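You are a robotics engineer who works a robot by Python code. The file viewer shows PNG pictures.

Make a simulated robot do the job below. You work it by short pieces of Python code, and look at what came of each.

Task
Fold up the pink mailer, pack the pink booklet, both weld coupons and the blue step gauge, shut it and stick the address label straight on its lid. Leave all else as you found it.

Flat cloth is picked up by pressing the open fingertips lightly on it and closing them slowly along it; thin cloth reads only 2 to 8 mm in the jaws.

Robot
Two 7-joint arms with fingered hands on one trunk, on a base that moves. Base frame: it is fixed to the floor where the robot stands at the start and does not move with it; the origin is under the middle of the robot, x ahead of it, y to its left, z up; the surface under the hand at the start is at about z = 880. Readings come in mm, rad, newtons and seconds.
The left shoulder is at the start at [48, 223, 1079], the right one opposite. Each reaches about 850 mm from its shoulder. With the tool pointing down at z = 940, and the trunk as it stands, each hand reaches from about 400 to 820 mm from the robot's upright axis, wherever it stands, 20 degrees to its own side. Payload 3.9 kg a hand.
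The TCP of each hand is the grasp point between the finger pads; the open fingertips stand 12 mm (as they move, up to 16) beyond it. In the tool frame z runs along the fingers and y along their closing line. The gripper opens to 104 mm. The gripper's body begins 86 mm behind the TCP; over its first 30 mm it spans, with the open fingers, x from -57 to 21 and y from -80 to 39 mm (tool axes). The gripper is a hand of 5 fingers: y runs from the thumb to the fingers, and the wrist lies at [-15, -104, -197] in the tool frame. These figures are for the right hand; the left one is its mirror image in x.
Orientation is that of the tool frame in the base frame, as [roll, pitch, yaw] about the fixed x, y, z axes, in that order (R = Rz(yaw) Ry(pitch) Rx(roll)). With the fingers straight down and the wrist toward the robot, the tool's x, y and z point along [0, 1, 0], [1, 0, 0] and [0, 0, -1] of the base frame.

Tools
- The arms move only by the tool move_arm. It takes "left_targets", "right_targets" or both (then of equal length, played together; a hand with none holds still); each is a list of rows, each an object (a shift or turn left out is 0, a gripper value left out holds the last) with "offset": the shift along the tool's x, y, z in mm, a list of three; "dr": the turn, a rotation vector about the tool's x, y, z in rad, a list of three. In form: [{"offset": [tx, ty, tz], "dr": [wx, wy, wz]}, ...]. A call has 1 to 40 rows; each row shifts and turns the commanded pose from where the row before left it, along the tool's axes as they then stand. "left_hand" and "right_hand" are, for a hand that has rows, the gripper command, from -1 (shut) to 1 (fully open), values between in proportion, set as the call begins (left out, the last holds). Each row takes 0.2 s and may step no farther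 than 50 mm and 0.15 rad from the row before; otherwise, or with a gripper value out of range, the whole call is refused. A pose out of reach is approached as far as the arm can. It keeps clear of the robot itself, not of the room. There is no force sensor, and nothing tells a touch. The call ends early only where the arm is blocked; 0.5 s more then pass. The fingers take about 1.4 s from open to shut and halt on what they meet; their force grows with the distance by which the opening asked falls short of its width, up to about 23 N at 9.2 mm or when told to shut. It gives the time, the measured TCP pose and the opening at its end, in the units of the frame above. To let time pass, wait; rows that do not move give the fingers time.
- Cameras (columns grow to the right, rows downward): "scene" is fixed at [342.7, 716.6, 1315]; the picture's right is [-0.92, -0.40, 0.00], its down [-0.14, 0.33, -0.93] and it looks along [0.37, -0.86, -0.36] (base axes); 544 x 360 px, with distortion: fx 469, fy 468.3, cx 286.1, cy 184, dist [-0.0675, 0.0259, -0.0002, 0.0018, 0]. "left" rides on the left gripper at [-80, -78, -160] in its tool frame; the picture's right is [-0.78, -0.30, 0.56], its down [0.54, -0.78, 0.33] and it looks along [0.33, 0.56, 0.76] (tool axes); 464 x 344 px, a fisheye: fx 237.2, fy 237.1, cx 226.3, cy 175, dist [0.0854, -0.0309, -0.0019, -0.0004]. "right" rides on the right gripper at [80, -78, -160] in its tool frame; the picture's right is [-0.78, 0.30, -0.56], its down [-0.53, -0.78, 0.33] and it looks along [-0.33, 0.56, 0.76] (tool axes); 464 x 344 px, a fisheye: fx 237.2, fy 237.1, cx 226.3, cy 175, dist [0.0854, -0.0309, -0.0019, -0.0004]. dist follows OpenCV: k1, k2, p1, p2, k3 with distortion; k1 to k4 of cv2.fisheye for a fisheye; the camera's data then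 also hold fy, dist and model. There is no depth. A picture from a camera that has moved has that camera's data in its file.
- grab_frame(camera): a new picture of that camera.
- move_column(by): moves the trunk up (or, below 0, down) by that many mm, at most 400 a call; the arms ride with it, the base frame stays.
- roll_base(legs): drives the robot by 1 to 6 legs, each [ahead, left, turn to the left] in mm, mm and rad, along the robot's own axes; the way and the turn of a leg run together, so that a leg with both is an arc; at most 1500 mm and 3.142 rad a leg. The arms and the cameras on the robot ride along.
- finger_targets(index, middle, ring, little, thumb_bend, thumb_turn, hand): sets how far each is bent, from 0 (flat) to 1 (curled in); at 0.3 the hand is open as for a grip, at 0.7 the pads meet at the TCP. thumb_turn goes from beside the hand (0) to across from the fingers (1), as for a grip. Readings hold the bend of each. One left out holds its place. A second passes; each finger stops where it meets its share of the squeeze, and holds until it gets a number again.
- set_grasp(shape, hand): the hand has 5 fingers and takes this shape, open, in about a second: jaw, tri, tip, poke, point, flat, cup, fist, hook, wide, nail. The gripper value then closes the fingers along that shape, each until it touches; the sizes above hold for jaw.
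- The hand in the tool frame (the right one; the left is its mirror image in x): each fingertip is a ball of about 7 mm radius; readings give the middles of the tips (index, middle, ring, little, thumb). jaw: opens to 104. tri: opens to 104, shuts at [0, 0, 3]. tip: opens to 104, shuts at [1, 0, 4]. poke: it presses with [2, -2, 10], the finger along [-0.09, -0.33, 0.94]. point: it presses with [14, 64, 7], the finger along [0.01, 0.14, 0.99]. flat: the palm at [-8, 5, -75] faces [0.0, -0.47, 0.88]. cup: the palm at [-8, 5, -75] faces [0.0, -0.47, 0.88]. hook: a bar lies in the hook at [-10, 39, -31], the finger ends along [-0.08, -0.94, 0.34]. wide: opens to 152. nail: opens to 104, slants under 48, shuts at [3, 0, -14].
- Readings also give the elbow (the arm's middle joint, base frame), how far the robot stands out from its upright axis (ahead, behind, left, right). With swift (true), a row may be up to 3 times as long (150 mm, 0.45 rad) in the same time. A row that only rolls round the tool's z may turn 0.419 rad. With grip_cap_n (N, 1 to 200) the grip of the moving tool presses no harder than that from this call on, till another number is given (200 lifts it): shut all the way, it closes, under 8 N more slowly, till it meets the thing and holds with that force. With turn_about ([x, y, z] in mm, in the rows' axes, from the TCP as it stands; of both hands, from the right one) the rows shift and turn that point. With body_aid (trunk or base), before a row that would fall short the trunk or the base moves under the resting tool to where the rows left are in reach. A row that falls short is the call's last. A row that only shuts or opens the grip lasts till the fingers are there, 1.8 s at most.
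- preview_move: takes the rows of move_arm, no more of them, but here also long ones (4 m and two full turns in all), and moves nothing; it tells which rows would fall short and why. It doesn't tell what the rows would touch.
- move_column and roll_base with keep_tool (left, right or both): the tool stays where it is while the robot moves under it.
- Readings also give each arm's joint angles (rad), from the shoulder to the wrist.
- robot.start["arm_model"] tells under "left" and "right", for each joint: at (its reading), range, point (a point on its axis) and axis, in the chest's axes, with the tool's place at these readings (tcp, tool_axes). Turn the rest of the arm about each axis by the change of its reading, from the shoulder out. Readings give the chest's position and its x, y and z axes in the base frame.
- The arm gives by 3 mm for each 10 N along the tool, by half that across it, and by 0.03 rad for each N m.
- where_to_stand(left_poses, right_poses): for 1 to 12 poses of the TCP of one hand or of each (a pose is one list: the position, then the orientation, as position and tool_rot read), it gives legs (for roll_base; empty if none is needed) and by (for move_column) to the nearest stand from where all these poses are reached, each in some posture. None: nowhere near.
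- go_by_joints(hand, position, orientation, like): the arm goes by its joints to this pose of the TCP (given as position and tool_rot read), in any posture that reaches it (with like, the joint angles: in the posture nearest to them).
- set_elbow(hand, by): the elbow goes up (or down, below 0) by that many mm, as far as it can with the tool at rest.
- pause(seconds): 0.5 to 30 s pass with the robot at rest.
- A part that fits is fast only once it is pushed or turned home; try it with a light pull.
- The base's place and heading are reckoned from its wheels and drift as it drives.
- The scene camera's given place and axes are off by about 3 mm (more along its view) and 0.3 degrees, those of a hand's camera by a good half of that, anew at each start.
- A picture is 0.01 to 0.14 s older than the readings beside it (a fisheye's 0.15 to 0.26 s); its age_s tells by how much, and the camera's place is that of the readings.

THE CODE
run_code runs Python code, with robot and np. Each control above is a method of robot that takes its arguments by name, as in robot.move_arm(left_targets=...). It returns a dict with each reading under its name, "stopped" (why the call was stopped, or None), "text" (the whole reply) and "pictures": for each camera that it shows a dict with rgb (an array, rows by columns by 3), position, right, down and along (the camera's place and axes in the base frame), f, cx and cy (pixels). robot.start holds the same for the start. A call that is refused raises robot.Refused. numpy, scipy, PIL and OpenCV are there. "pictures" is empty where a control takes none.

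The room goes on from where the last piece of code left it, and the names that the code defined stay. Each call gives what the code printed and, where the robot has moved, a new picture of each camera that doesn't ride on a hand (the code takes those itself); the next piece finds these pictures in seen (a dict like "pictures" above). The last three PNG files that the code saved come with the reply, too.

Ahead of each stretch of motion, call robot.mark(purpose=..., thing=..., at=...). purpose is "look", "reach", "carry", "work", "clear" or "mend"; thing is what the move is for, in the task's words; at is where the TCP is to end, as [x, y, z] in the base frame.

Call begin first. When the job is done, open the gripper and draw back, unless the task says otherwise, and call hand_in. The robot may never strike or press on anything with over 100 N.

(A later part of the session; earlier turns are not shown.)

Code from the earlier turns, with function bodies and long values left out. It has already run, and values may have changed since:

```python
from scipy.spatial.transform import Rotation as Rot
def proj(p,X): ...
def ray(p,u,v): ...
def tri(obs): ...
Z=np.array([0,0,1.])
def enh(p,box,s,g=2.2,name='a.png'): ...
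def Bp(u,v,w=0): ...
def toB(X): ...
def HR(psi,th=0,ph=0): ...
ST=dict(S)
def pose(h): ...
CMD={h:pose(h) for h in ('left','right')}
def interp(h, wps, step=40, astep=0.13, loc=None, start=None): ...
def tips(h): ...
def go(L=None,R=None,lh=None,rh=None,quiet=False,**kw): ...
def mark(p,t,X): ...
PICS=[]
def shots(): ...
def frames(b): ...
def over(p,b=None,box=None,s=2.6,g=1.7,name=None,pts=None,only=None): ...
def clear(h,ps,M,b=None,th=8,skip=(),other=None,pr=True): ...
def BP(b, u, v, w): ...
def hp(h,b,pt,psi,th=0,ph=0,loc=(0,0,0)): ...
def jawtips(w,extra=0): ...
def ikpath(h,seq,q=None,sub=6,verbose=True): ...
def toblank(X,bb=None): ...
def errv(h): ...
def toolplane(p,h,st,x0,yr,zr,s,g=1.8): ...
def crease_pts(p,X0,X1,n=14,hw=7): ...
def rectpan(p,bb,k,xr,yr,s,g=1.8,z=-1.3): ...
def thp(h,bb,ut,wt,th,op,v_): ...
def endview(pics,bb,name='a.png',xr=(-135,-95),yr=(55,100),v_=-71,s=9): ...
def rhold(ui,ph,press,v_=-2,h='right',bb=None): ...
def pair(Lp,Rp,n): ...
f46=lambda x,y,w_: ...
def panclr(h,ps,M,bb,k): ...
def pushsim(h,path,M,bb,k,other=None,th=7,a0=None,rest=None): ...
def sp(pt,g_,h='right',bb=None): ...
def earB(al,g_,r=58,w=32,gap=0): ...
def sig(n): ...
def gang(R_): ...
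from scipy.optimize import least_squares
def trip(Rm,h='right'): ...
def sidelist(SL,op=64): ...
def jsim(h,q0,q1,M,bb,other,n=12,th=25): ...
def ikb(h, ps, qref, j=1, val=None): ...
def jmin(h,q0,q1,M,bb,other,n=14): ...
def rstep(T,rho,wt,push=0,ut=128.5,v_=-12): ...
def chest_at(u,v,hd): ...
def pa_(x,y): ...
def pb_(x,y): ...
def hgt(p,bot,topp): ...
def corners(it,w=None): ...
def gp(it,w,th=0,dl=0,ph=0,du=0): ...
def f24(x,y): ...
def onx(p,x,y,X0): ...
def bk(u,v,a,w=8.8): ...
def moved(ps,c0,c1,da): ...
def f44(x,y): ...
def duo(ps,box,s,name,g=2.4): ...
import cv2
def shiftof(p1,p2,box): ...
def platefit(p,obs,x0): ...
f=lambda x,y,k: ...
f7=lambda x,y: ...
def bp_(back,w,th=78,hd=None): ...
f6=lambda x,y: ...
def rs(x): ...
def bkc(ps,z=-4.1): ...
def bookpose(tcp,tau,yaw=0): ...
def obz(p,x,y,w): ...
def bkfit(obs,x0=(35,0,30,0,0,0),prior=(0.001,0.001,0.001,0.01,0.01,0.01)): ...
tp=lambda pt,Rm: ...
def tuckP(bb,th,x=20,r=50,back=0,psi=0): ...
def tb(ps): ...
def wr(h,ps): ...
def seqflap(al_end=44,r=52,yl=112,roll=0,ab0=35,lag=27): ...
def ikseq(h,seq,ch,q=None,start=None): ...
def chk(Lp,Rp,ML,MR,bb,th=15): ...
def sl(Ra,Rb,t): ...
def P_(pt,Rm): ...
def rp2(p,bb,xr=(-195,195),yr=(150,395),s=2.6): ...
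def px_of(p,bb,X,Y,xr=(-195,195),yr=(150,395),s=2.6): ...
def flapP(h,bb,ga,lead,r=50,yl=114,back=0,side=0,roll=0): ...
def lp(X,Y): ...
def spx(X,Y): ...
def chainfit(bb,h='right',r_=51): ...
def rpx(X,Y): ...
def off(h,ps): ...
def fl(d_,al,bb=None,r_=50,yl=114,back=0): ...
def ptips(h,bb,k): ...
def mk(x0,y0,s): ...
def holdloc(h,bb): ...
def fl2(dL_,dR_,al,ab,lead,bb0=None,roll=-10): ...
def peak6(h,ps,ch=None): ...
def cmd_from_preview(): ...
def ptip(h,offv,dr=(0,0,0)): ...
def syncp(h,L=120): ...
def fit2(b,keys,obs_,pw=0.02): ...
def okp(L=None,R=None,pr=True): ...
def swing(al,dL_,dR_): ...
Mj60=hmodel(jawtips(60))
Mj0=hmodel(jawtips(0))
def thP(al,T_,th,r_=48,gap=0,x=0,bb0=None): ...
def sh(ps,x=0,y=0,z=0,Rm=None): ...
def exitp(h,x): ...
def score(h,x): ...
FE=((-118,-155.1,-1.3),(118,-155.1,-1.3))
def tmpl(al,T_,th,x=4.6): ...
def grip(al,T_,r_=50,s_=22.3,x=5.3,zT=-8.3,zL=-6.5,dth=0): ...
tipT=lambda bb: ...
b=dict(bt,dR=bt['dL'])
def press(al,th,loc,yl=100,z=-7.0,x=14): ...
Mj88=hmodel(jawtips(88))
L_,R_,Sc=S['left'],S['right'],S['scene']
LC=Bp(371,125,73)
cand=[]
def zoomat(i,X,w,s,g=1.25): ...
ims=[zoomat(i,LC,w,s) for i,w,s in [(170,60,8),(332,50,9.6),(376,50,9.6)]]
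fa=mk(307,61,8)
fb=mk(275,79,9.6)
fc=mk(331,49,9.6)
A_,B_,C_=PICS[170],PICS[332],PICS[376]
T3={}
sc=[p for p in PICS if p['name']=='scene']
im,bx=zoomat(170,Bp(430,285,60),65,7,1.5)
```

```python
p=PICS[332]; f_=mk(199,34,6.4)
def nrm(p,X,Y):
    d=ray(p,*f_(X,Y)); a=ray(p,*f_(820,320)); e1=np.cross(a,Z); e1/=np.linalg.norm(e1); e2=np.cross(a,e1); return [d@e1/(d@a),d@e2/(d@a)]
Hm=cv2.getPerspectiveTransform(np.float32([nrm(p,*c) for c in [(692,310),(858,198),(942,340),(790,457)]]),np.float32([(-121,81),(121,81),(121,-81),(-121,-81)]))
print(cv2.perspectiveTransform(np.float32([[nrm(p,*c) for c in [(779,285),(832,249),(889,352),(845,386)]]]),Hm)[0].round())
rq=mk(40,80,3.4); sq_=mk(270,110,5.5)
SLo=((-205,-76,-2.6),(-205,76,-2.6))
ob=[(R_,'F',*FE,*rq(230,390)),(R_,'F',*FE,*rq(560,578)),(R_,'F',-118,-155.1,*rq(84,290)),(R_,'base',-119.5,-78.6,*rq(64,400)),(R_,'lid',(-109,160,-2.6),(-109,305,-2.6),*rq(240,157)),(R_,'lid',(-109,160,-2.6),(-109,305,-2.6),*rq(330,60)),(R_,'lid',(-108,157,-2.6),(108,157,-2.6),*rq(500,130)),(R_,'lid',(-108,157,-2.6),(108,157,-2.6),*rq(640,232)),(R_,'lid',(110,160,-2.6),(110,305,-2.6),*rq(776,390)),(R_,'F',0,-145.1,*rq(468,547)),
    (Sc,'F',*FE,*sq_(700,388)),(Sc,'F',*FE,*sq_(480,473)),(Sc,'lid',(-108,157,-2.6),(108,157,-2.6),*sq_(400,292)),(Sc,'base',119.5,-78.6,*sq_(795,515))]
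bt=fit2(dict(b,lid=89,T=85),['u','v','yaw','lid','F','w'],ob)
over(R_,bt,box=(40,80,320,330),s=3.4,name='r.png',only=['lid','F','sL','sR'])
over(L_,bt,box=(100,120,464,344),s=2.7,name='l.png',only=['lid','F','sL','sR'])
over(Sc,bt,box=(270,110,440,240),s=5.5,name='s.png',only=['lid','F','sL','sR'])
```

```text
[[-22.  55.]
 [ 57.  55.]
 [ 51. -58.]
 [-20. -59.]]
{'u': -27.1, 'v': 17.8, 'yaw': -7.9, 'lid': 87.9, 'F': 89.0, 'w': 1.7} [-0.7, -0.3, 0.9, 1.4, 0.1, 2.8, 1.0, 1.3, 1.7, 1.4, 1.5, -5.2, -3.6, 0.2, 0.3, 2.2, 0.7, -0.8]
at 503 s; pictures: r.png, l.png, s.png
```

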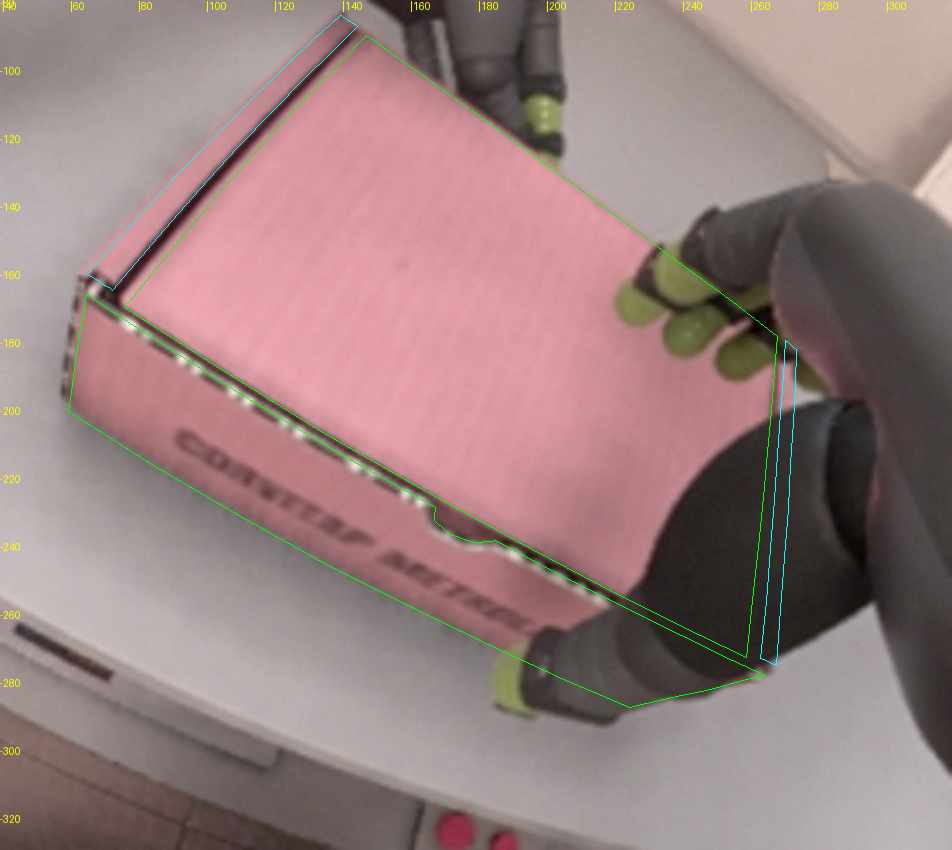

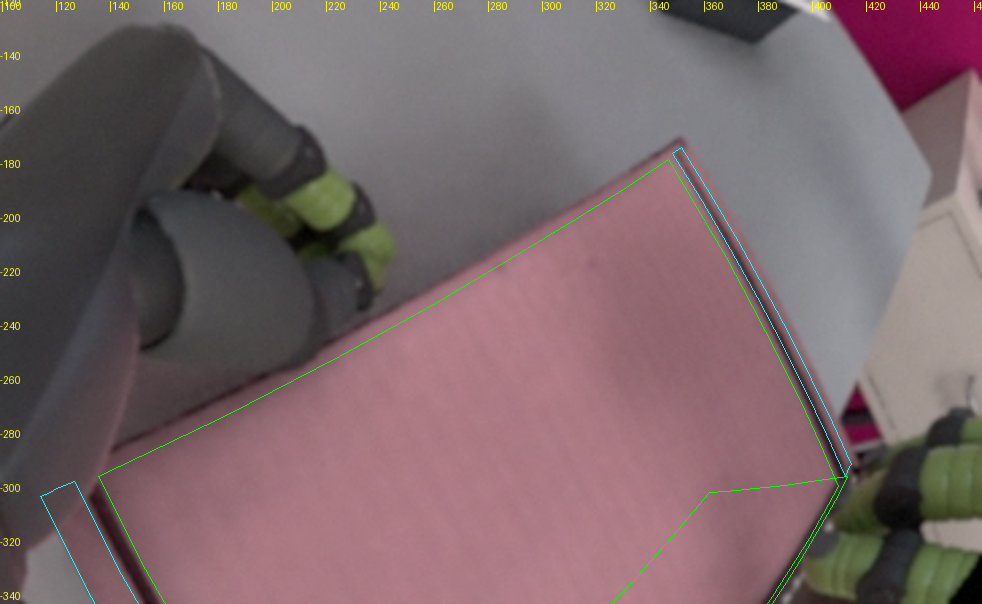

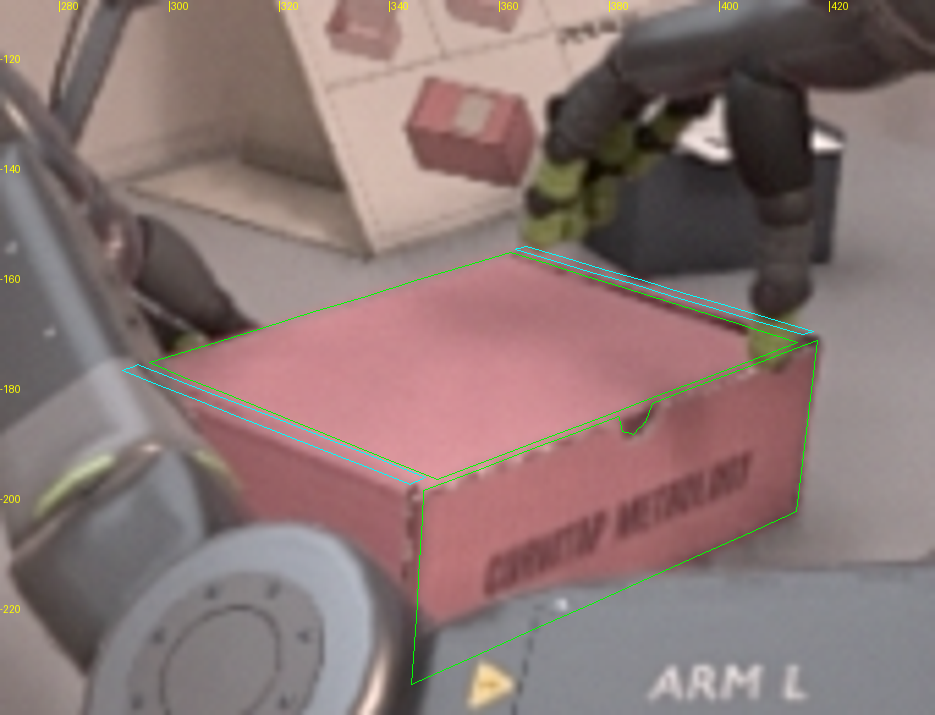

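```python
b=dict(bt,u=-26.5,v=19.0,yaw=-8.0,w=1.0,lid=89.0,T=86,dL=87,dR=87,F=88); Xb,Yb=frames(b)['base'][0][:,0],frames(b)['base'][0][:,1]
LN=(T3['nearL']+T3['nearR'])/2; LF=(T3['farL']+T3['farR'])/2; LD=(LF-LN)*[1,1,0]; LD/=np.linalg.norm(LD); LPSI=-np.degrees(np.arctan2(LD[0],LD[1])); print(LN,LPSI)
LW=np.array([LD[1],-LD[0],0])
def labP(d,th=64,w=77,side=-3):
    Rm=HR(LPSI,th); pt=LN+LD*d+LW*side; return (Bp(pt[0],pt[1],w)-Rm@[0,-0.5,3.5],Rm)
r0,l0=CMD['right'],CMD['left']; PRE=labP(-38)
def W_(u,v,w,Rm): return (Bp(u,v,w),Rm)
Rp=interp('right',[W_(110,-55,150,sl(r0[1],PRE[1],.3)),W_(240,-30,125,sl(r0[1],PRE[1],.75)),PRE],step=45)
TH0_=jawtips(0)[4]
def Lth(x,y,z,psi=-82,th=33): return hp('left',b,(x,y,z),psi,th,0,TH0_)
HOV=Lth(-35,55,135)
Lp=interp('left',[sh(l0,-3,9,8),sh(l0,-15,8,70,sl(l0[1],HOV[1],.35)),HOV],step=30)
def cl2(h,p,M): return [c for c in clear(h,p,M,b,20) if not c.startswith(('label','disp'))]
for p in Rp: print(toB(p[0]).round(),wr('right',p),clear('right',p,Mj88 if p is Rp[0] else Mj60,b,20))
for p in Lp: print(tb(p),wr('left',p),clear('left',p,Mj0,b,12))
okp(Lp,Rp+[labP(11)])
q=ikpath('right',[('pre',PRE),('pinch',labP(11))])
```

```text
[338.4205452   72.53461465  77.54209083] -33.84113880416385
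[  9. -59. 134.] (array([  54., -227.,  295.]), 343) []
[ 43. -58. 139.] (array([  80., -231.,  290.]), 325) []
[ 76. -56. 145.] (array([ 105., -235.,  284.]), 309) []
[110. -55. 150.] (array([ 131., -237.,  277.]), 296) []
[142. -49. 144.] (array([ 150., -237.,  252.]), 284) []
[175. -42. 138.] (array([ 170., -235.,  225.]), 278) []
[207. -36. 131.] (array([ 190., -230.,  197.]), 278) []
[240. -30. 125.] (array([ 210., -222.,  168.]), 286) []
[264.  -7. 110.] (array([ 223., -196.,  136.]), 316) []
[289.  17.  94.] (array([ 236., -168.,  104.]), 350) []
[313.  40.  79.] (array([ 250., -139.,   72.]), 389) []
[-23. 104.  62.] (array([-206.,   74.,  186.]), 588) ['B/tt 9', 'B/th 9', 'lid/th 11']
[-25. 104.  74.] (array([-209.,   74.,  197.]), 588) ['B/tt 9', 'B/th 10', 'lid/th 11']
[-27. 104.  87.] (array([-213.,   74.,  208.]), 588) ['B/tt 10', 'lid/tt 11']
[-30. 103.  99.] (array([-216.,   74.,  218.]), 589) []
[-32. 103. 112.] (array([-220.,   75.,  229.]), 590) []
[-35. 103. 124.] (array([-223.,   76.,  240.]), 591) []
[-34.  97. 126.] (array([-224.,   71.,  241.]), 587) []
[-33.  91. 128.] (array([-224.,   67.,  242.]), 582) []
[-33.  85. 131.] (array([-225.,   62.,  243.]), 578) []
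[-32.  79. 133.] (array([-225.,   58.,  244.]), 574) []
[-32.  73. 135.] (array([-225.,   55.,  245.]), 571) []
[-31.  68. 137.] (array([-225.,   51.,  247.]), 567) []
[-31.  62. 140.] (array([-225.,   47.,  248.]), 563) []
[-30.  56. 142.] (array([-225.,   43.,  250.]), 560) []
14 rows: every row is in reach
pre err 0 0 [ 0.9   0.91 -0.97  1.95 -0.63 -1.33  1.52] elb [ 394. -387.   52.] wr [ 201. -153.   72.]
pinch err 0 0 [ 0.83  0.79 -0.76  1.76 -0.67 -1.12  1.45] elb [ 371. -376.   24.] wr [ 229. -113.   72.]
at 503 s; pictures: scene
```

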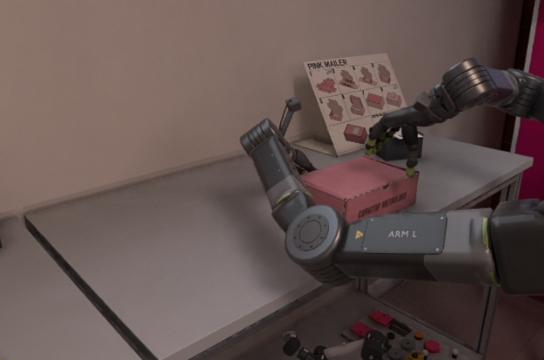

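```python
mark('reach','address label',labP(11)[0])
r=go(Lp,Rp,rh=34/52-1); print('out of reach' in r['text'])
S=shots(); L_,R_,Sc=S['left'],S['right'],S['scene']
LP=[Bp(*T3[k]) for k in ('nearL','nearR','farR','farL','rodL','rodR')]
over(Sc,b,box=(330,90,500,240),s=5.5,name='s.png',only=[' '],pts=LP)
over(R_,b,box=(120,100,400,344),s=3.4,name='r.png',only=[' '],pts=LP)
over(L_,b,s=2.1,name='l.png',only=['lid','sL','sR','F'],pts=LP)
print(tips('right').round(1))
```

```text
left tcp [-49.7  76.5 142. ] err [-1.2 -1.8  0.1] rot err 0.002 w 0.1 q [ 1.36  0.31 -0.58  1.11  1.77 -1.34 -0.87] elb [-365. -148.  110.]
right tcp [313.8  40.5  79.6] err [0.7 0.3 0.6] rot err 0.005 w 34.8 q [ 1.55  0.99 -1.79  1.96 -0.43 -1.54  1.87] elb [ 414. -355.  165.]
False
[[317.   55.3  99. ]
 [330.5  46.1  99.7]
 [342.9  33.8 102. ]
 [349.3  18.  109.6]
 [308.4  34.4  55.9]]
at 507 s; pictures: scene, s.png, r.png, l.png
```

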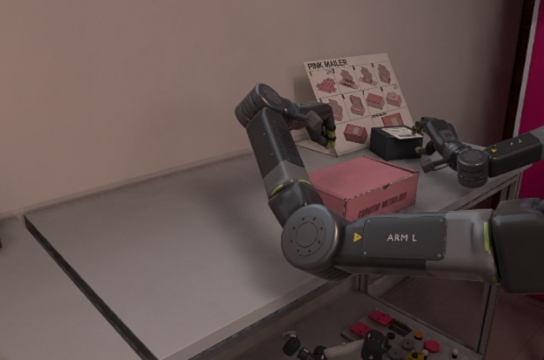

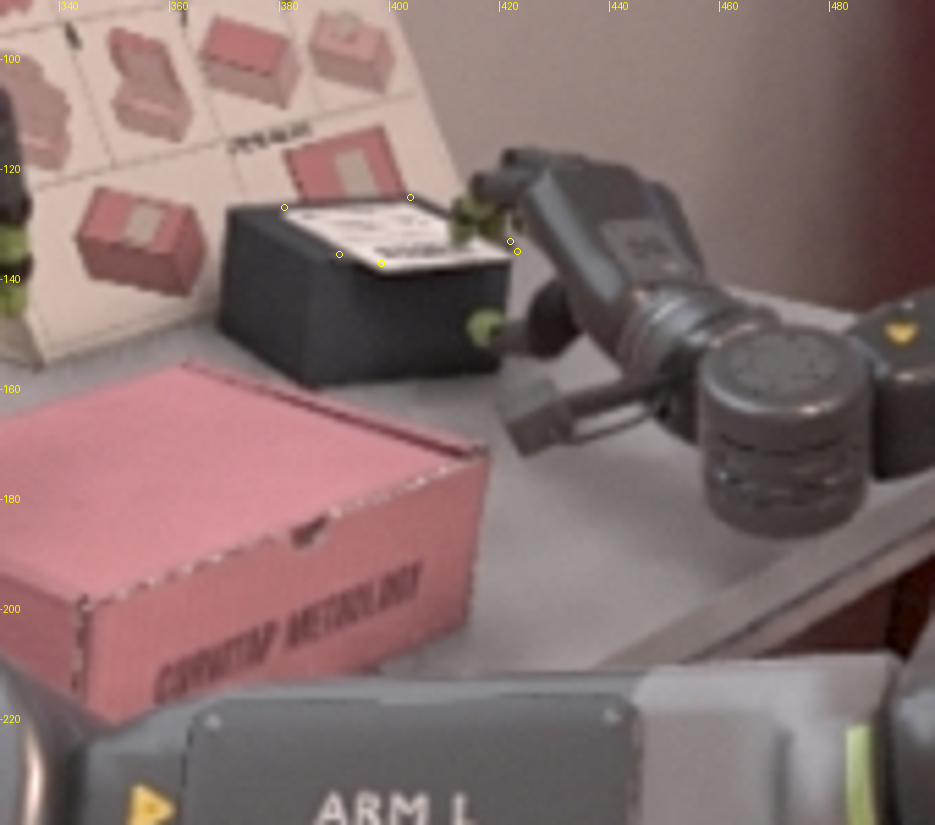

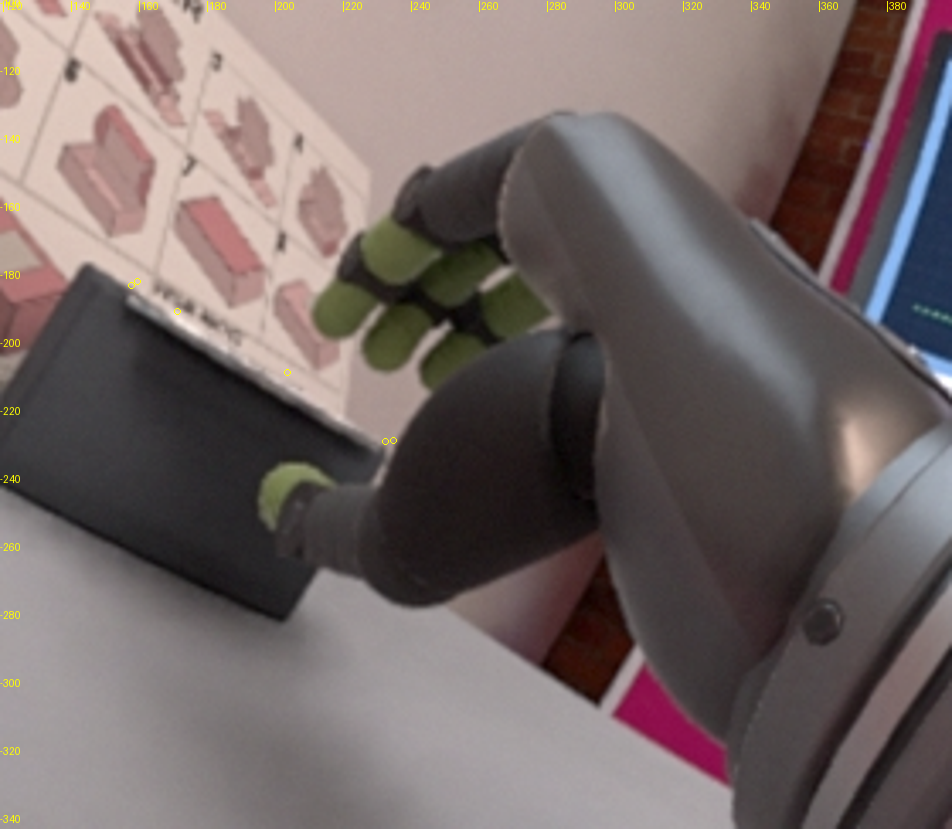

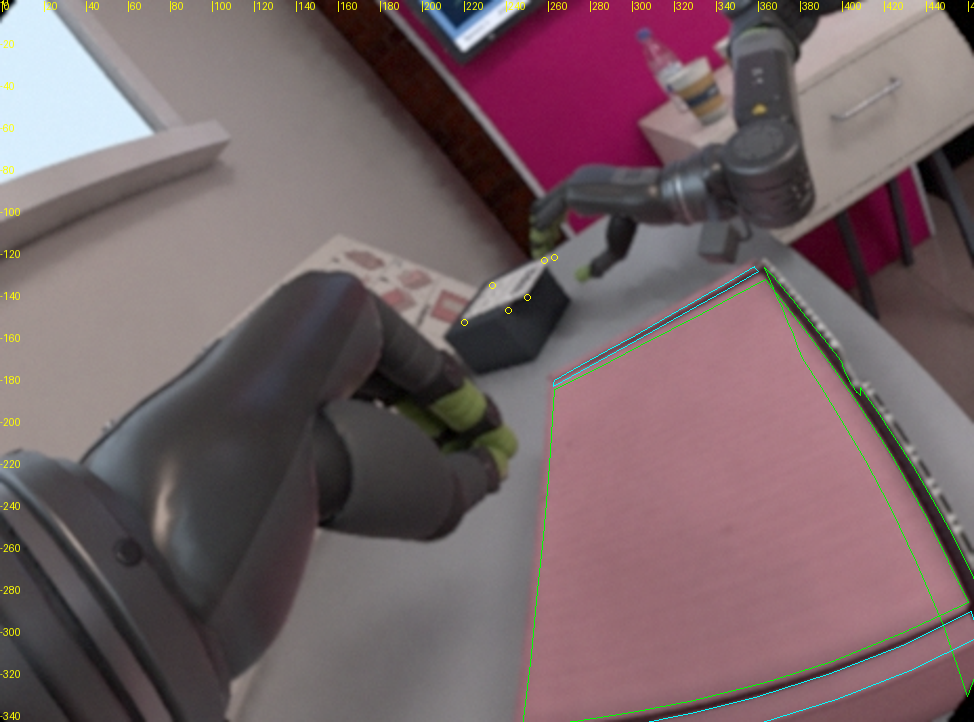

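```python
PIN=labP(13,w=75.5)
Rp=interp('right',[labP(-10,w=76),PIN],step=14)
if okp(None,Rp):
    r=go(None,Rp); r=go(None,[PIN],rh=-1,grip_cap_n=200)
    S=shots(); L_,R_,Sc=S['left'],S['right'],S['scene']
    over(Sc,b,box=(350,90,470,190),s=8,name='s.png',only=[' '],pts=LP)
    over(R_,b,box=(120,120,320,320),s=4.5,name='r.png',only=[' '],pts=LP)
    t=tips('right'); print(np.c_[(t-LN)@LW,(t-LN)@LD,t[:,2]].round(1),ST['right_bend'])
```

```text
5 rows: every row is in reach
right tcp [342.   83.5  77. ] err [ 0.4  0.9 -0.5] rot err 0.004 w 34.8 q [ 1.56  0.94 -1.78  1.76 -0.42 -1.4   1.92] elb [ 407. -340.  166.]
right tcp [342.2  82.8  79.9] err [0.6 0.2 2.4] rot err 0.008 w 0.1 q [ 1.56  0.94 -1.78  1.76 -0.42 -1.4   1.92] elb [ 407. -340.  166.]
[[-6.7 15.1 81.8]
 [ 9.6 16.6 82.7]
 [24.9 11.9 82.9]
 [38.9  0.2 86.7]
 [-2.9  9.2 72.3]] [0.71, 0.7, 0.71, 0.71, 0.69, 1.0]
at 510 s; pictures: scene, s.png, r.png
```

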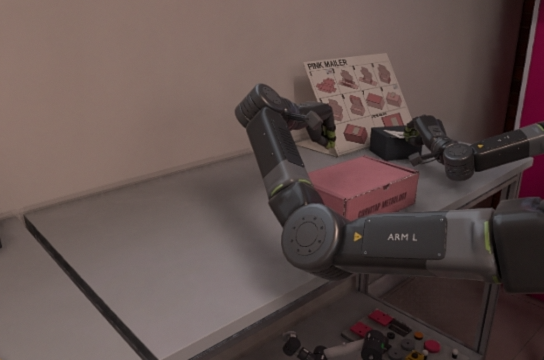

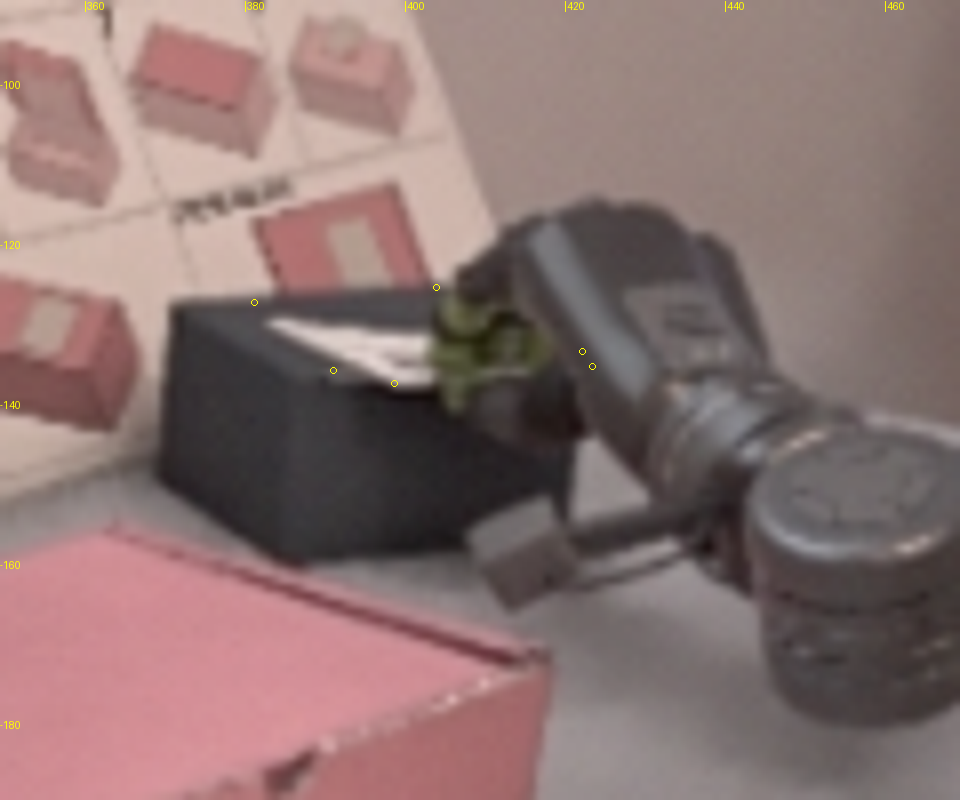

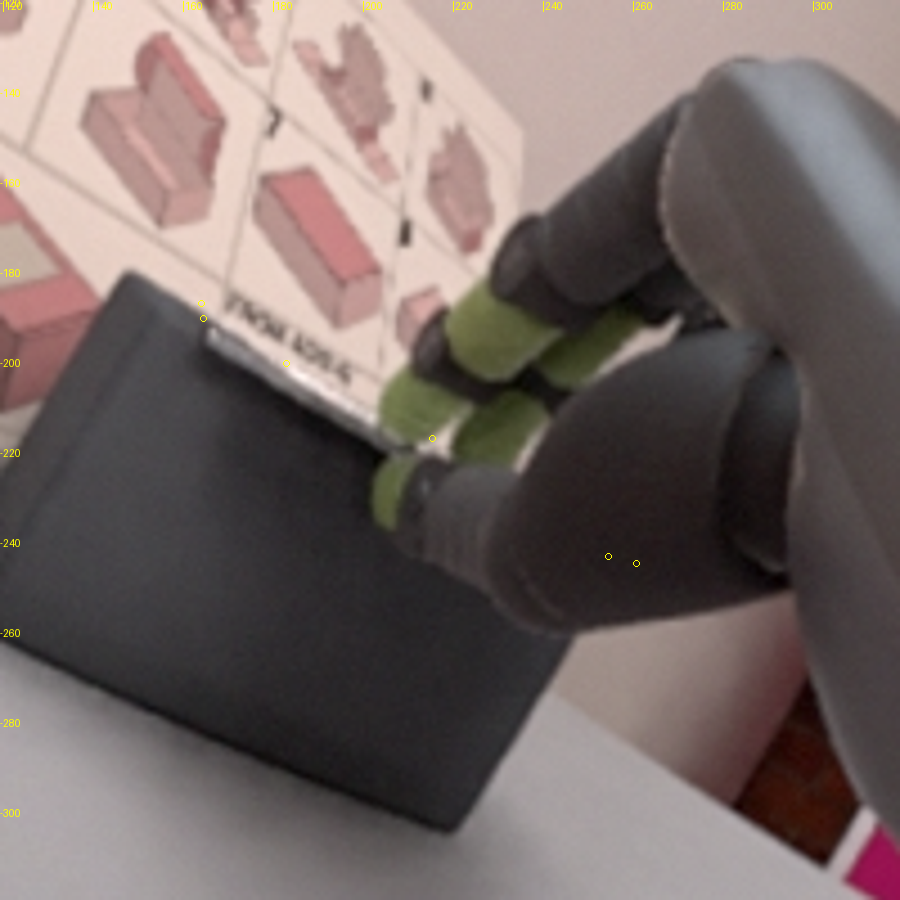

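```python
Rp=[labP(11,64,80),labP(7,65,86),labP(0,67,96),labP(-10,69,110),labP(-24,71,128)]
if okp(None,Rp):
    mark('carry','address label',Bp(*BP(b,16,-47,112)))
    r=go(None,Rp)
    S=shots(); L_,R_,Sc=S['left'],S['right'],S['scene']
    over(Sc,b,box=(350,70,470,170),s=8,name='s.png',only=[' '],pts=LP)
    over(R_,b,box=(100,120,320,340),s=4.2,name='r.png',only=[' '],pts=LP)
    enh(L_,(190,70,310,190),7.5,1.6,'l.png'); print(ST['right_fingertips'])
```

```text
5 rows: every row is in reach
right tcp [320.3  52.9 129.9] err [-0.5  1.2  0.3] rot err 0.002 w 0.0 q [ 1.6   0.98 -1.78  1.92 -0.5  -1.52  1.86] elb [ 412. -350.  175.]
[[8.9, 4.3, 4.1], [-11.9, 2.1, 3.9], [-27.6, 2.1, -0.5], [-41.5, 1.7, -12.4], [1.7, -5.8, 2.3]]
at 512 s; pictures: scene, s.png, r.png, l.png
```

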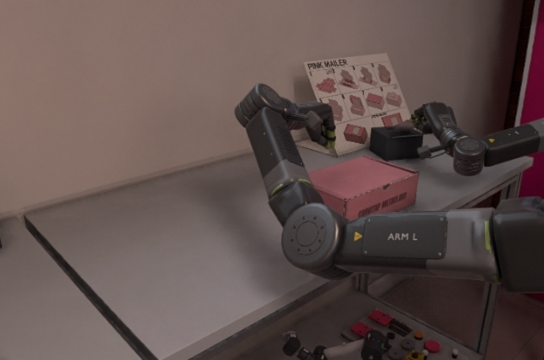

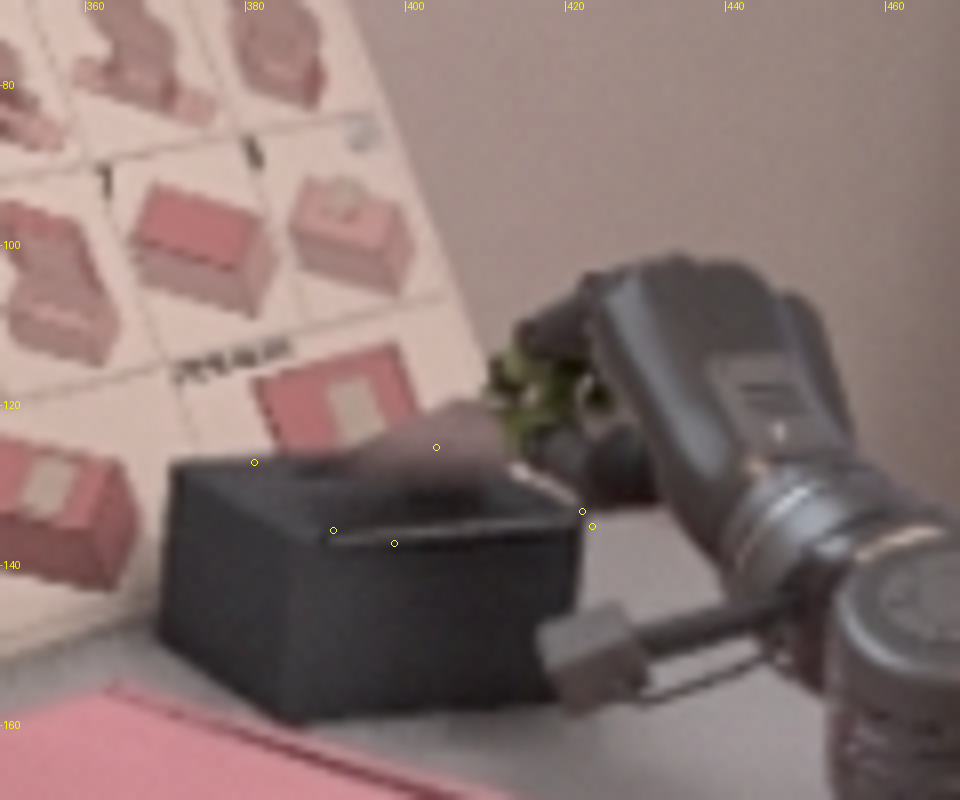

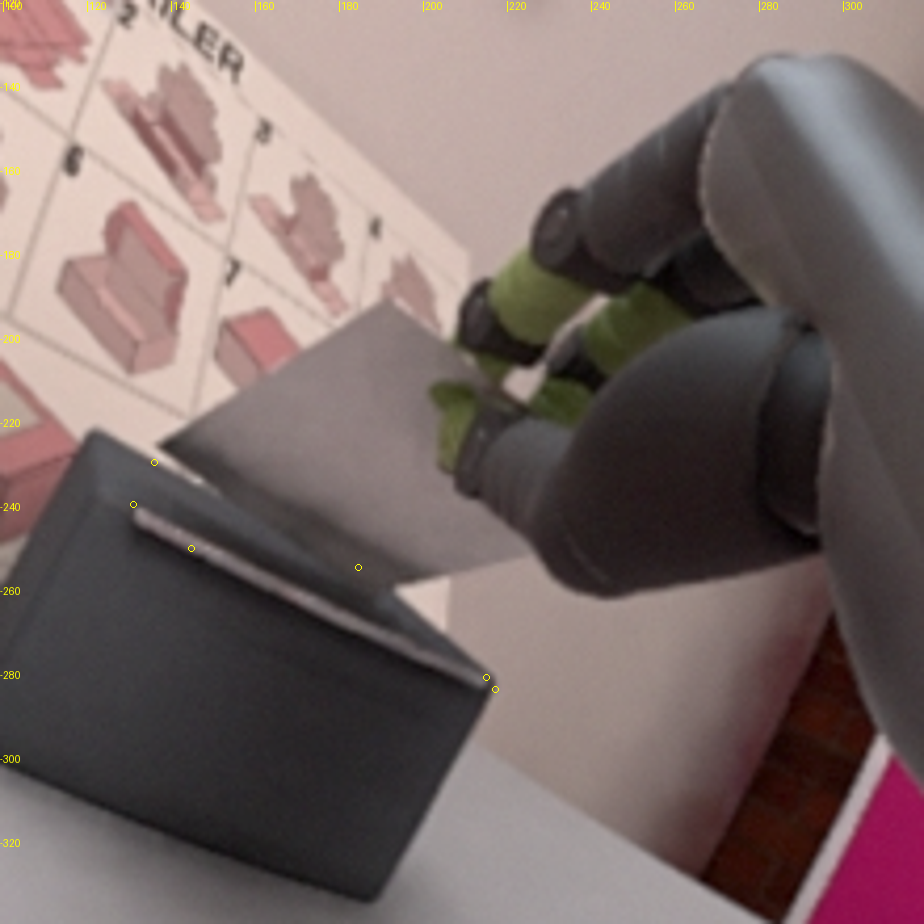

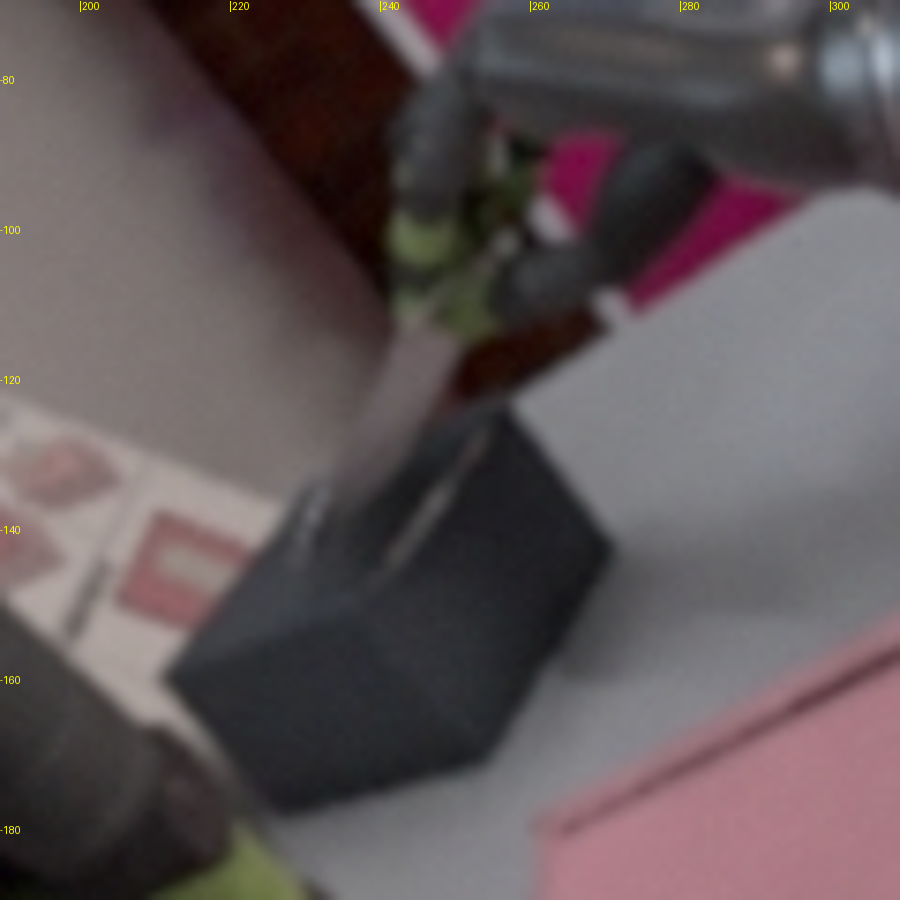

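```python
LL,LWd=114.0,76.5
def labfit(obs,x0=(0,-1,-9,8,0,0),pw=(0.02,0.3,0.02,0.01,0.01,0.01),ps=None):
    ps=ps or pose('right')
    def cor(x):   # tool frame; corners nearL,nearR,farR,farL ; tool +x = left
        Rm=Rot.from_euler('xyz',x[3:],degrees=True).as_matrix()
        return np.array([np.array(x[:3])+Rm@[sx*LWd/2,0,d] for sx,d in [(1,0),(-1,0),(-1,LL),(1,LL)]]),Rm
    def rs(x):
        C=ps[0]+cor(x)[0]@ps[1].T; r=[]
        for p,i,j,px,py in obs:
            if j is None: r+=list(proj(p,C[i])[0]-[px,py])
            else:
                P=proj(p,np.linspace(C[i],C[j],60)); k=min(58,np.argmin(np.linalg.norm(P-[px,py],axis=1))); d=P[k+1]-P[k]; d/=np.linalg.norm(d); r.append(d[0]*(py-P[k][1])-d[1]*(px-P[k][0]))
        return np.r_[r,(np.array(x)-x0)*pw]
    s=least_squares(rs,x0); print(s.x.round(1),s.fun[:-6].round(1)); C,Rm=cor(s.x); print(toB(ps[0]+C@ps[1].T).round(1)); return s.x,C,Rm
rq=mk(100,120,4.2); sq_=mk(350,70,8); lq=mk(190,70,7.5)
obl=[(R_,0,None,*rq(388,297)),(R_,3,None,*rq(155,444)),(R_,2,None,*rq(393,587)),(R_,1,2,*rq(520,557)),(R_,0,1,*rq(500,383)),(Sc,0,None,*sq_(457,397)),(Sc,0,3,*sq_(370,443))]
xl,CL,RL=labfit(obl)
```

```text
[ -1.9  -1.1 -14.8   6.3   2.7   3.4] [-0.4 -0.   1.2  0.3 -1.1  0.  -0.2  0.5  0.9  1.1  0.1]
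[[281.6  60.3 136.4]
 [346.2  19.5 131. ]
 [398.3 108.6  82.5]
 [333.8 149.3  87.9]]
at 512 s; pictures: none, as the robot has not moved
```

```python
def labpose(x,y,z,tilt,yaw=0,roll=0):
    # far edge centre at blank (x,y,z)
    Rw=HR(b['yaw']+yaw,90-tilt,roll); Rm=Rw@RL.T; far=(CL[2]+CL[3])/2
    return (Bp(*BP(b,x,y,z))-Rm@far,Rm)
def labc(ps): return toblank(toB(ps[0]+CL@ps[1].T)).round(1)
H1=labpose(16,56,102,17); r0=CMD['right']
Rp=interp('right',[W_(270,15,150,sl(r0[1],H1[1],.25)),W_(110,-25,148,sl(r0[1],H1[1],.8)),H1],step=42)
for p in Rp: print(tb(p),wr('right',p),'low',labc(p)[:,2].min(),clear('right',p,Mj0,b,20,other=(pose('left'),Mj0)))
print(clear('right',labpose(16,56,81.5,16),Mj0,b,20))
if okp(None,Rp+[labpose(16,56,81,16)]):
    r=go(None,Rp)
    S=shots(); L_,R_,Sc=S['left'],S['right'],S['scene']; ps=pose('right'); LPt=list(ps[0]+CL@ps[1].T)
    over(Sc,b,box=(280,110,450,240),s=5.5,name='s.png',only=[' '],pts=LPt)
    over(R_,b,box=(40,120,340,344),s=3.2,name='r.png',only=['F'],pts=LPt)
    over(L_,b,box=(220,90,464,344),s=3.8,name='l.png',only=['lid'],pts=LPt)
```

```text
[317.  59. 140.] (array([ 246., -149.,  101.]), 369) low 94.4 []
[294.  37. 150.] (array([ 234., -174.,  108.]), 344) low 106.6 []
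[256.  22. 149.] (array([ 209., -191.,  103.]), 329) low 108.2 []
[218.   6. 149.] (array([ 184., -208.,   98.]), 317) low 109.9 []
[180.  -9. 148.] (array([ 159., -224.,   93.]), 308) low 111.6 []
[141. -25. 148.] (array([ 134., -240.,   89.]), 303) low 113.3 []
[110. -28. 144.] (array([ 107., -243.,   84.]), 311) low 110.5 []
[ 78. -31. 141.] (array([  80., -246.,   79.]), 322) low 107.7 []
[ 46. -35. 137.] (array([  53., -249.,   74.]), 335) low 104.8 []
[ 15. -38. 134.] (array([  26., -252.,   69.]), 350) low 102.0 []
['F/th 7', 'lid/th 9', 'lid/tt 15', 'T/th 10']
11 rows: every row is in reach
right tcp [-18.3 -19.7 134.8] err [-1.1  1.2  1.3] rot err 0.006 w 0.0 q [ 1.32  0.38 -1.64  2.1  -0.88 -1.73  1.41] elb [ 266. -243.   80.]
at 515 s; pictures: scene, s.png, r.png, l.png
```

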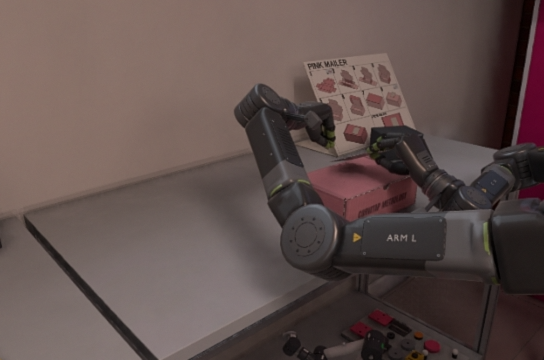

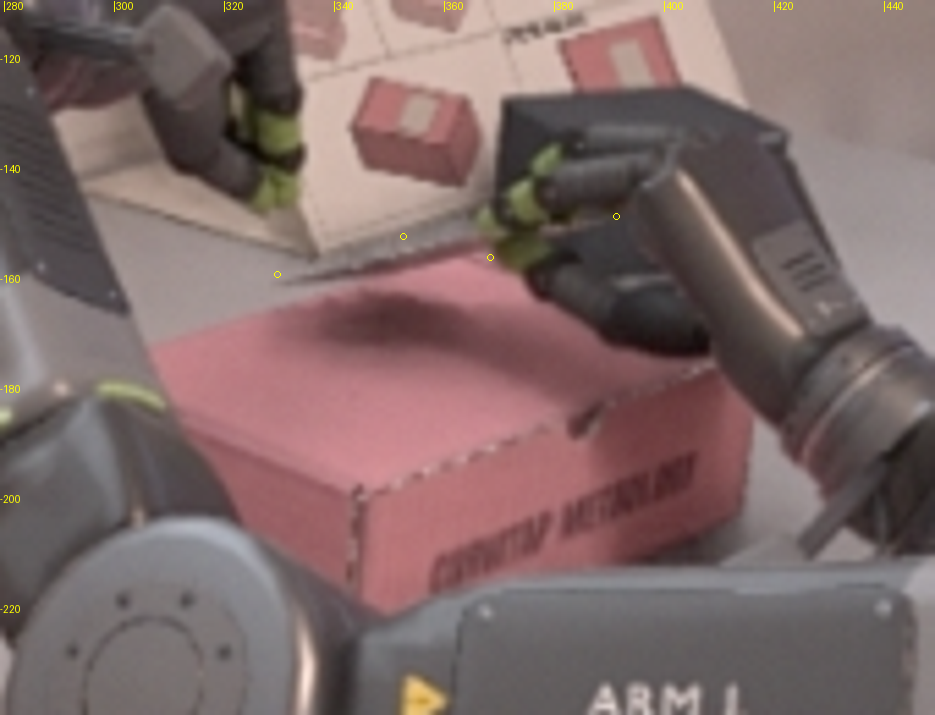

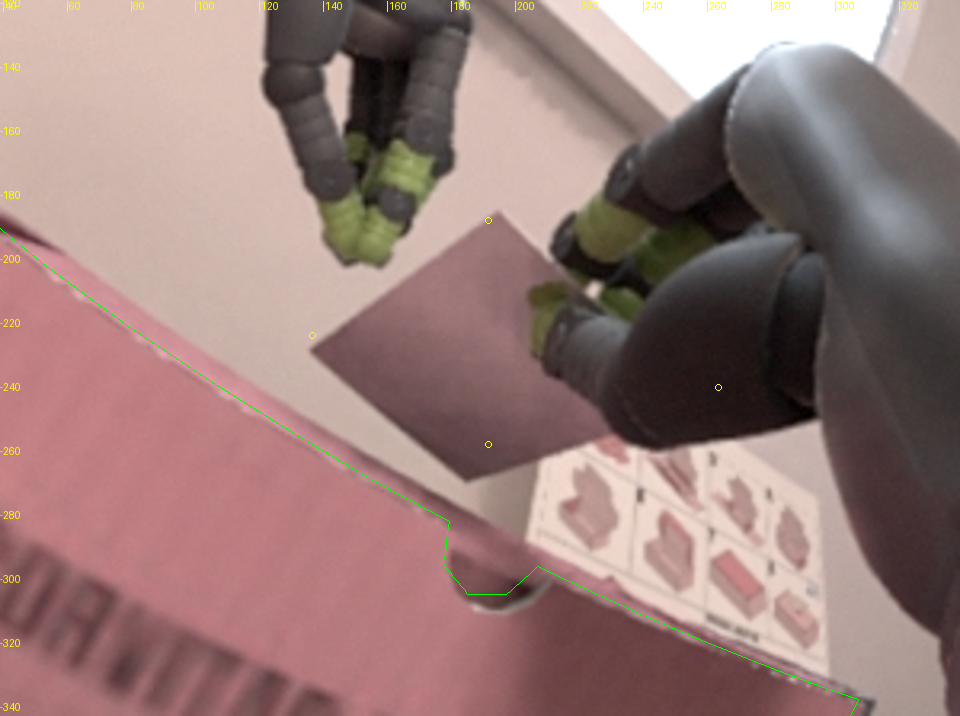

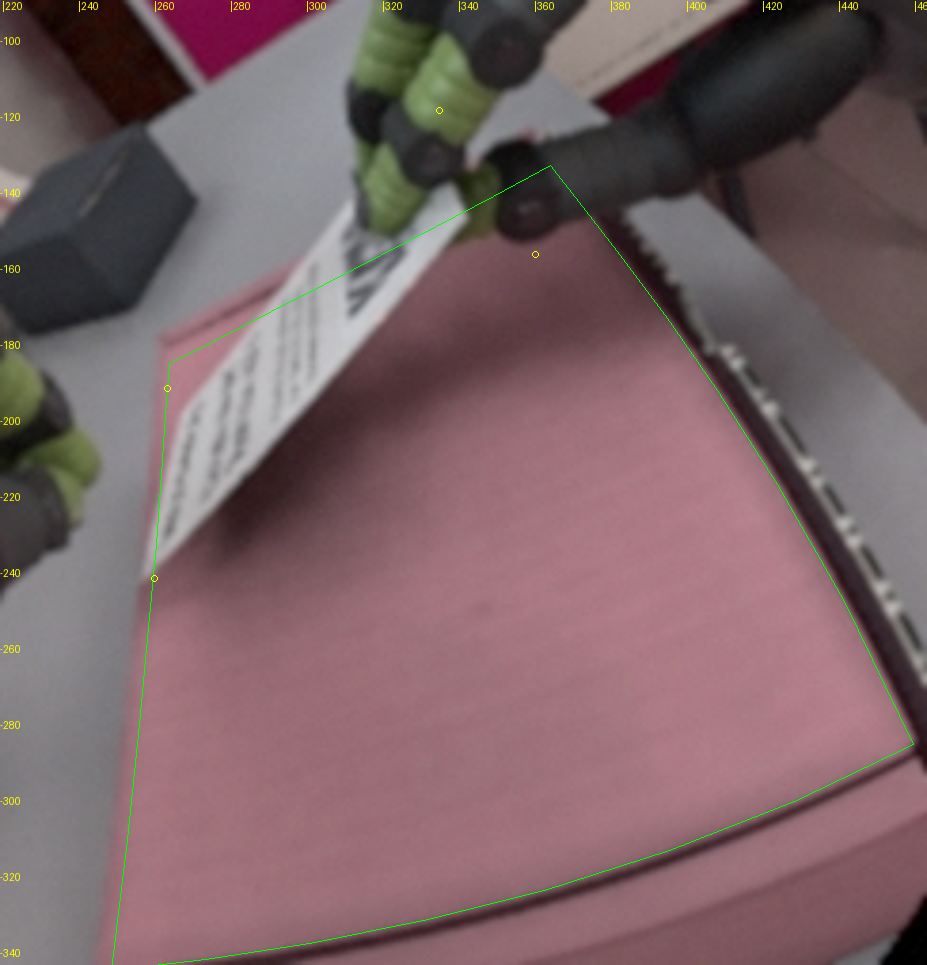

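```python
rq=mk(40,120,3.2); sq_=mk(280,110,5.5); lq=mk(220,90,3.8)
obl=[(R_,0,None,*rq(499,209)),(R_,3,None,*rq(308,350)),(R_,2,None,*rq(467,483)),(R_,1,2,*rq(598,436)),(R_,0,1,*rq(560,268)),(L_,0,None,*lq(468,215)),(L_,3,None,*lq(142,583)),(L_,2,None,*lq(187,408)),(L_,1,2,*lq(350,200)),(Sc,3,None,*sq_(270,286))]
xl,CL,RL=labfit(obl,pw=(0.02,0.1,0.02,0.01,0.01,0.01)); print(labc(pose('right')))
obl2=obl[:5]; labfit(obl2,x0=tuple(xl),pw=(0.02,1,0.02,0.01,0.01,0.01))
print(ST['right_fingertips'])
ob=[(L_,'lid',(-108,157,-2.6),(108,157,-2.6),*lq(150,400)),(L_,'lid',(-108,157,-2.6),(108,157,-2.6),*lq(118,750)),(L_,'lid',(-109.5,160,-2.6),(-109.5,305,-2.6),*lq(600,873)),(L_,'lid',(-109.5,160,-2.6),(-109.5,305,-2.6),*lq(300,950)),(L_,'lid',(-109.5,160,-2.6),(-109.5,305,-2.6),*lq(880,770)),(L_,'lid',(109.5,160,-2.6),(109.5,305,-2.6),*lq(200,333)),(L_,'lid',(-108,311,-2.6),(108,311,-2.6),*lq(860,612)),(L_,'lid',(-108,311,-2.6),(108,311,-2.6),*lq(650,290)),(R_,'F',0,-145.1,*rq(493,606)),(R_,'F',*FE,*rq(200,377)),(R_,'F',*FE,*rq(780,668)),(Sc,'F',*FE,*sq_(645,388)),(Sc,'F',*FE,*sq_(425,473)),(Sc,'F',0,-145.1,*sq_(580,434))]
bt=fit2(b,['u','v','yaw','lid','F','w'],ob,pw=0.1)
```

```text
[-6.7  3.7 -7.3 13.3  2.3 10.9] [ 2.6 -0.2  0.9 -0.3  1.9 -1.5  0.4  2.3 -0.7  4.1  1.5  0.7 -0.4  2.3
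  1.3  0.6 -1.3]
[[-50.6 -20.8 145. ]
 [ 24.3 -33.6 135.7]
 [ 36.3  70.1  89.8]
 [-38.6  82.9  99.1]]
[[-18.3 -42.8 145. ]
 [ 57.6 -45.  135.7]
 [ 55.   59.4  89.8]
 [-20.9  61.6  99.1]]
[-5.9  3.9 -3.6 13.8  1.6 12.2] [-0.1 -0.1 -0.   0.1 -0.1 -0.3  0.4  0. ]
[[-50.5 -16.5 145.2]
 [ 23.9 -30.4 134.3]
 [ 36.4  72.8  87.4]
 [-38.   86.7  98.3]]
[[6.3, 5.1, 3.8], [-11.9, 2.1, 3.9], [-27.6, 2.1, -0.5], [-41.5, 1.7, -12.4], [1.1, -4.6, 1.4]]
{'u': -25.8, 'v': 20.1, 'yaw': -7.2, 'lid': 90.9, 'F': 82.7, 'w': 2.4} [-0.9, -1.6, -0.6, 0.6, 1.5, -1.0, 0.7, 1.1, -1.1, -1.2, 1.3, -0.4, -1.3, -1.7, 2.2, 0.3]
at 515 s; pictures: none, as the robot has not moved
```

```python
b=dict(b,u=-26.0,v=19.5,yaw=-7.6); Xb,Yb=frames(b)['base'][0][:,0],frames(b)['base'][0][:,1]
eR=CMD['right'][0]-pose('right')[0]; eL=CMD['left'][0]-pose('left')[0]
H2=labpose(16,55.5,81.5,21); H2=(H2[0]+eR,H2[1])
print(labc(H2),tb(H2),clear('right',H2,Mj0,b,14),np.degrees(Rot.from_matrix(CMD['right'][1].T@H2[1]).as_rotvec()).round(1))
Rp=interp('right',[sh(H2,0,0,5)],step=12,astep=0.1)+[H2]
THL=np.array(ST['left_fingertips'][4])*[-1,1,1]; print(THL)
def Lth(x,y,z,psi=-82,th=33):
    p=hp('left',b,(x,y,z),psi,th,0,THL); return (p[0]+eL,p[1])
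Lp=[Lth(-14,52,124),Lth(6,49,110),Lth(12,47,98),Lth(12,47,91)]
for p in Lp: print(wr('left',p),clear('left',p,Mj0,b,12,other=(H2,Mj0)))
print(len(Rp))
if okp(Lp,Rp):
    r=go(Lp,Rp)
    S=shots(); L_,R_,Sc=S['left'],S['right'],S['scene']; ps=pose('right'); LPt=list(ps[0]+CL@ps[1].T)
    over(Sc,b,box=(280,110,450,240),s=5.5,name='s.png',only=[' '],pts=LPt)
    over(R_,b,box=(40,120,340,344),s=3.2,name='r.png',only=['F'],pts=LPt)
    over(L_,b,box=(190,70,464,344),s=3.5,name='l.png',only=['lid'],pts=LPt)
    print(toblank(tips('left')).round(1))
```

```text
[[-21.  -52.  121.1]
 [ 55.5 -52.  121.1]
 [ 55.5  54.4  80.2]
 [-21.   54.4  80.2]] [ 12. -45. 115.] ['F/th 11', 'lid/th 14'] [-3.1  0.4 -7.4]
[-0.4 -1.   0.9]
(array([-206.,   41.,  235.]), 554) []
(array([-186.,   38.,  221.]), 551) []
(array([-180.,   36.,  209.]), 549) ['lid/tt 3', 'lid/th 10']
(array([-180.,   36.,  202.]), 549) ['B/t2 9', 'lid/tt -4', 'lid/th 3']
3
4 rows: every row is in reach
left tcp [-5.  66.2 93.2] err [-0.   1.4  0.2] rot err 0.003 w 0.1 q [ 1.26  0.25 -0.61  1.17  1.7  -1.24 -0.87] elb [-347. -158.   77.]
right tcp [-20.9 -26.2 115.7] err [-0.5  0.6  0.5] rot err 0.005 w 0.0 q [ 1.31  0.42 -1.73  2.1  -0.96 -1.67  1.38] elb [ 278. -247.   78.]
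[[ 20.6  44.5  92.2]
 [ 16.8  59.1  90.9]
 [ 13.7  76.9  95.6]
 [  7.7  89.9 106.4]
 [ 14.2  49.4  91.9]]
at 516 s; pictures: scene, s.png, r.png, l.png
```

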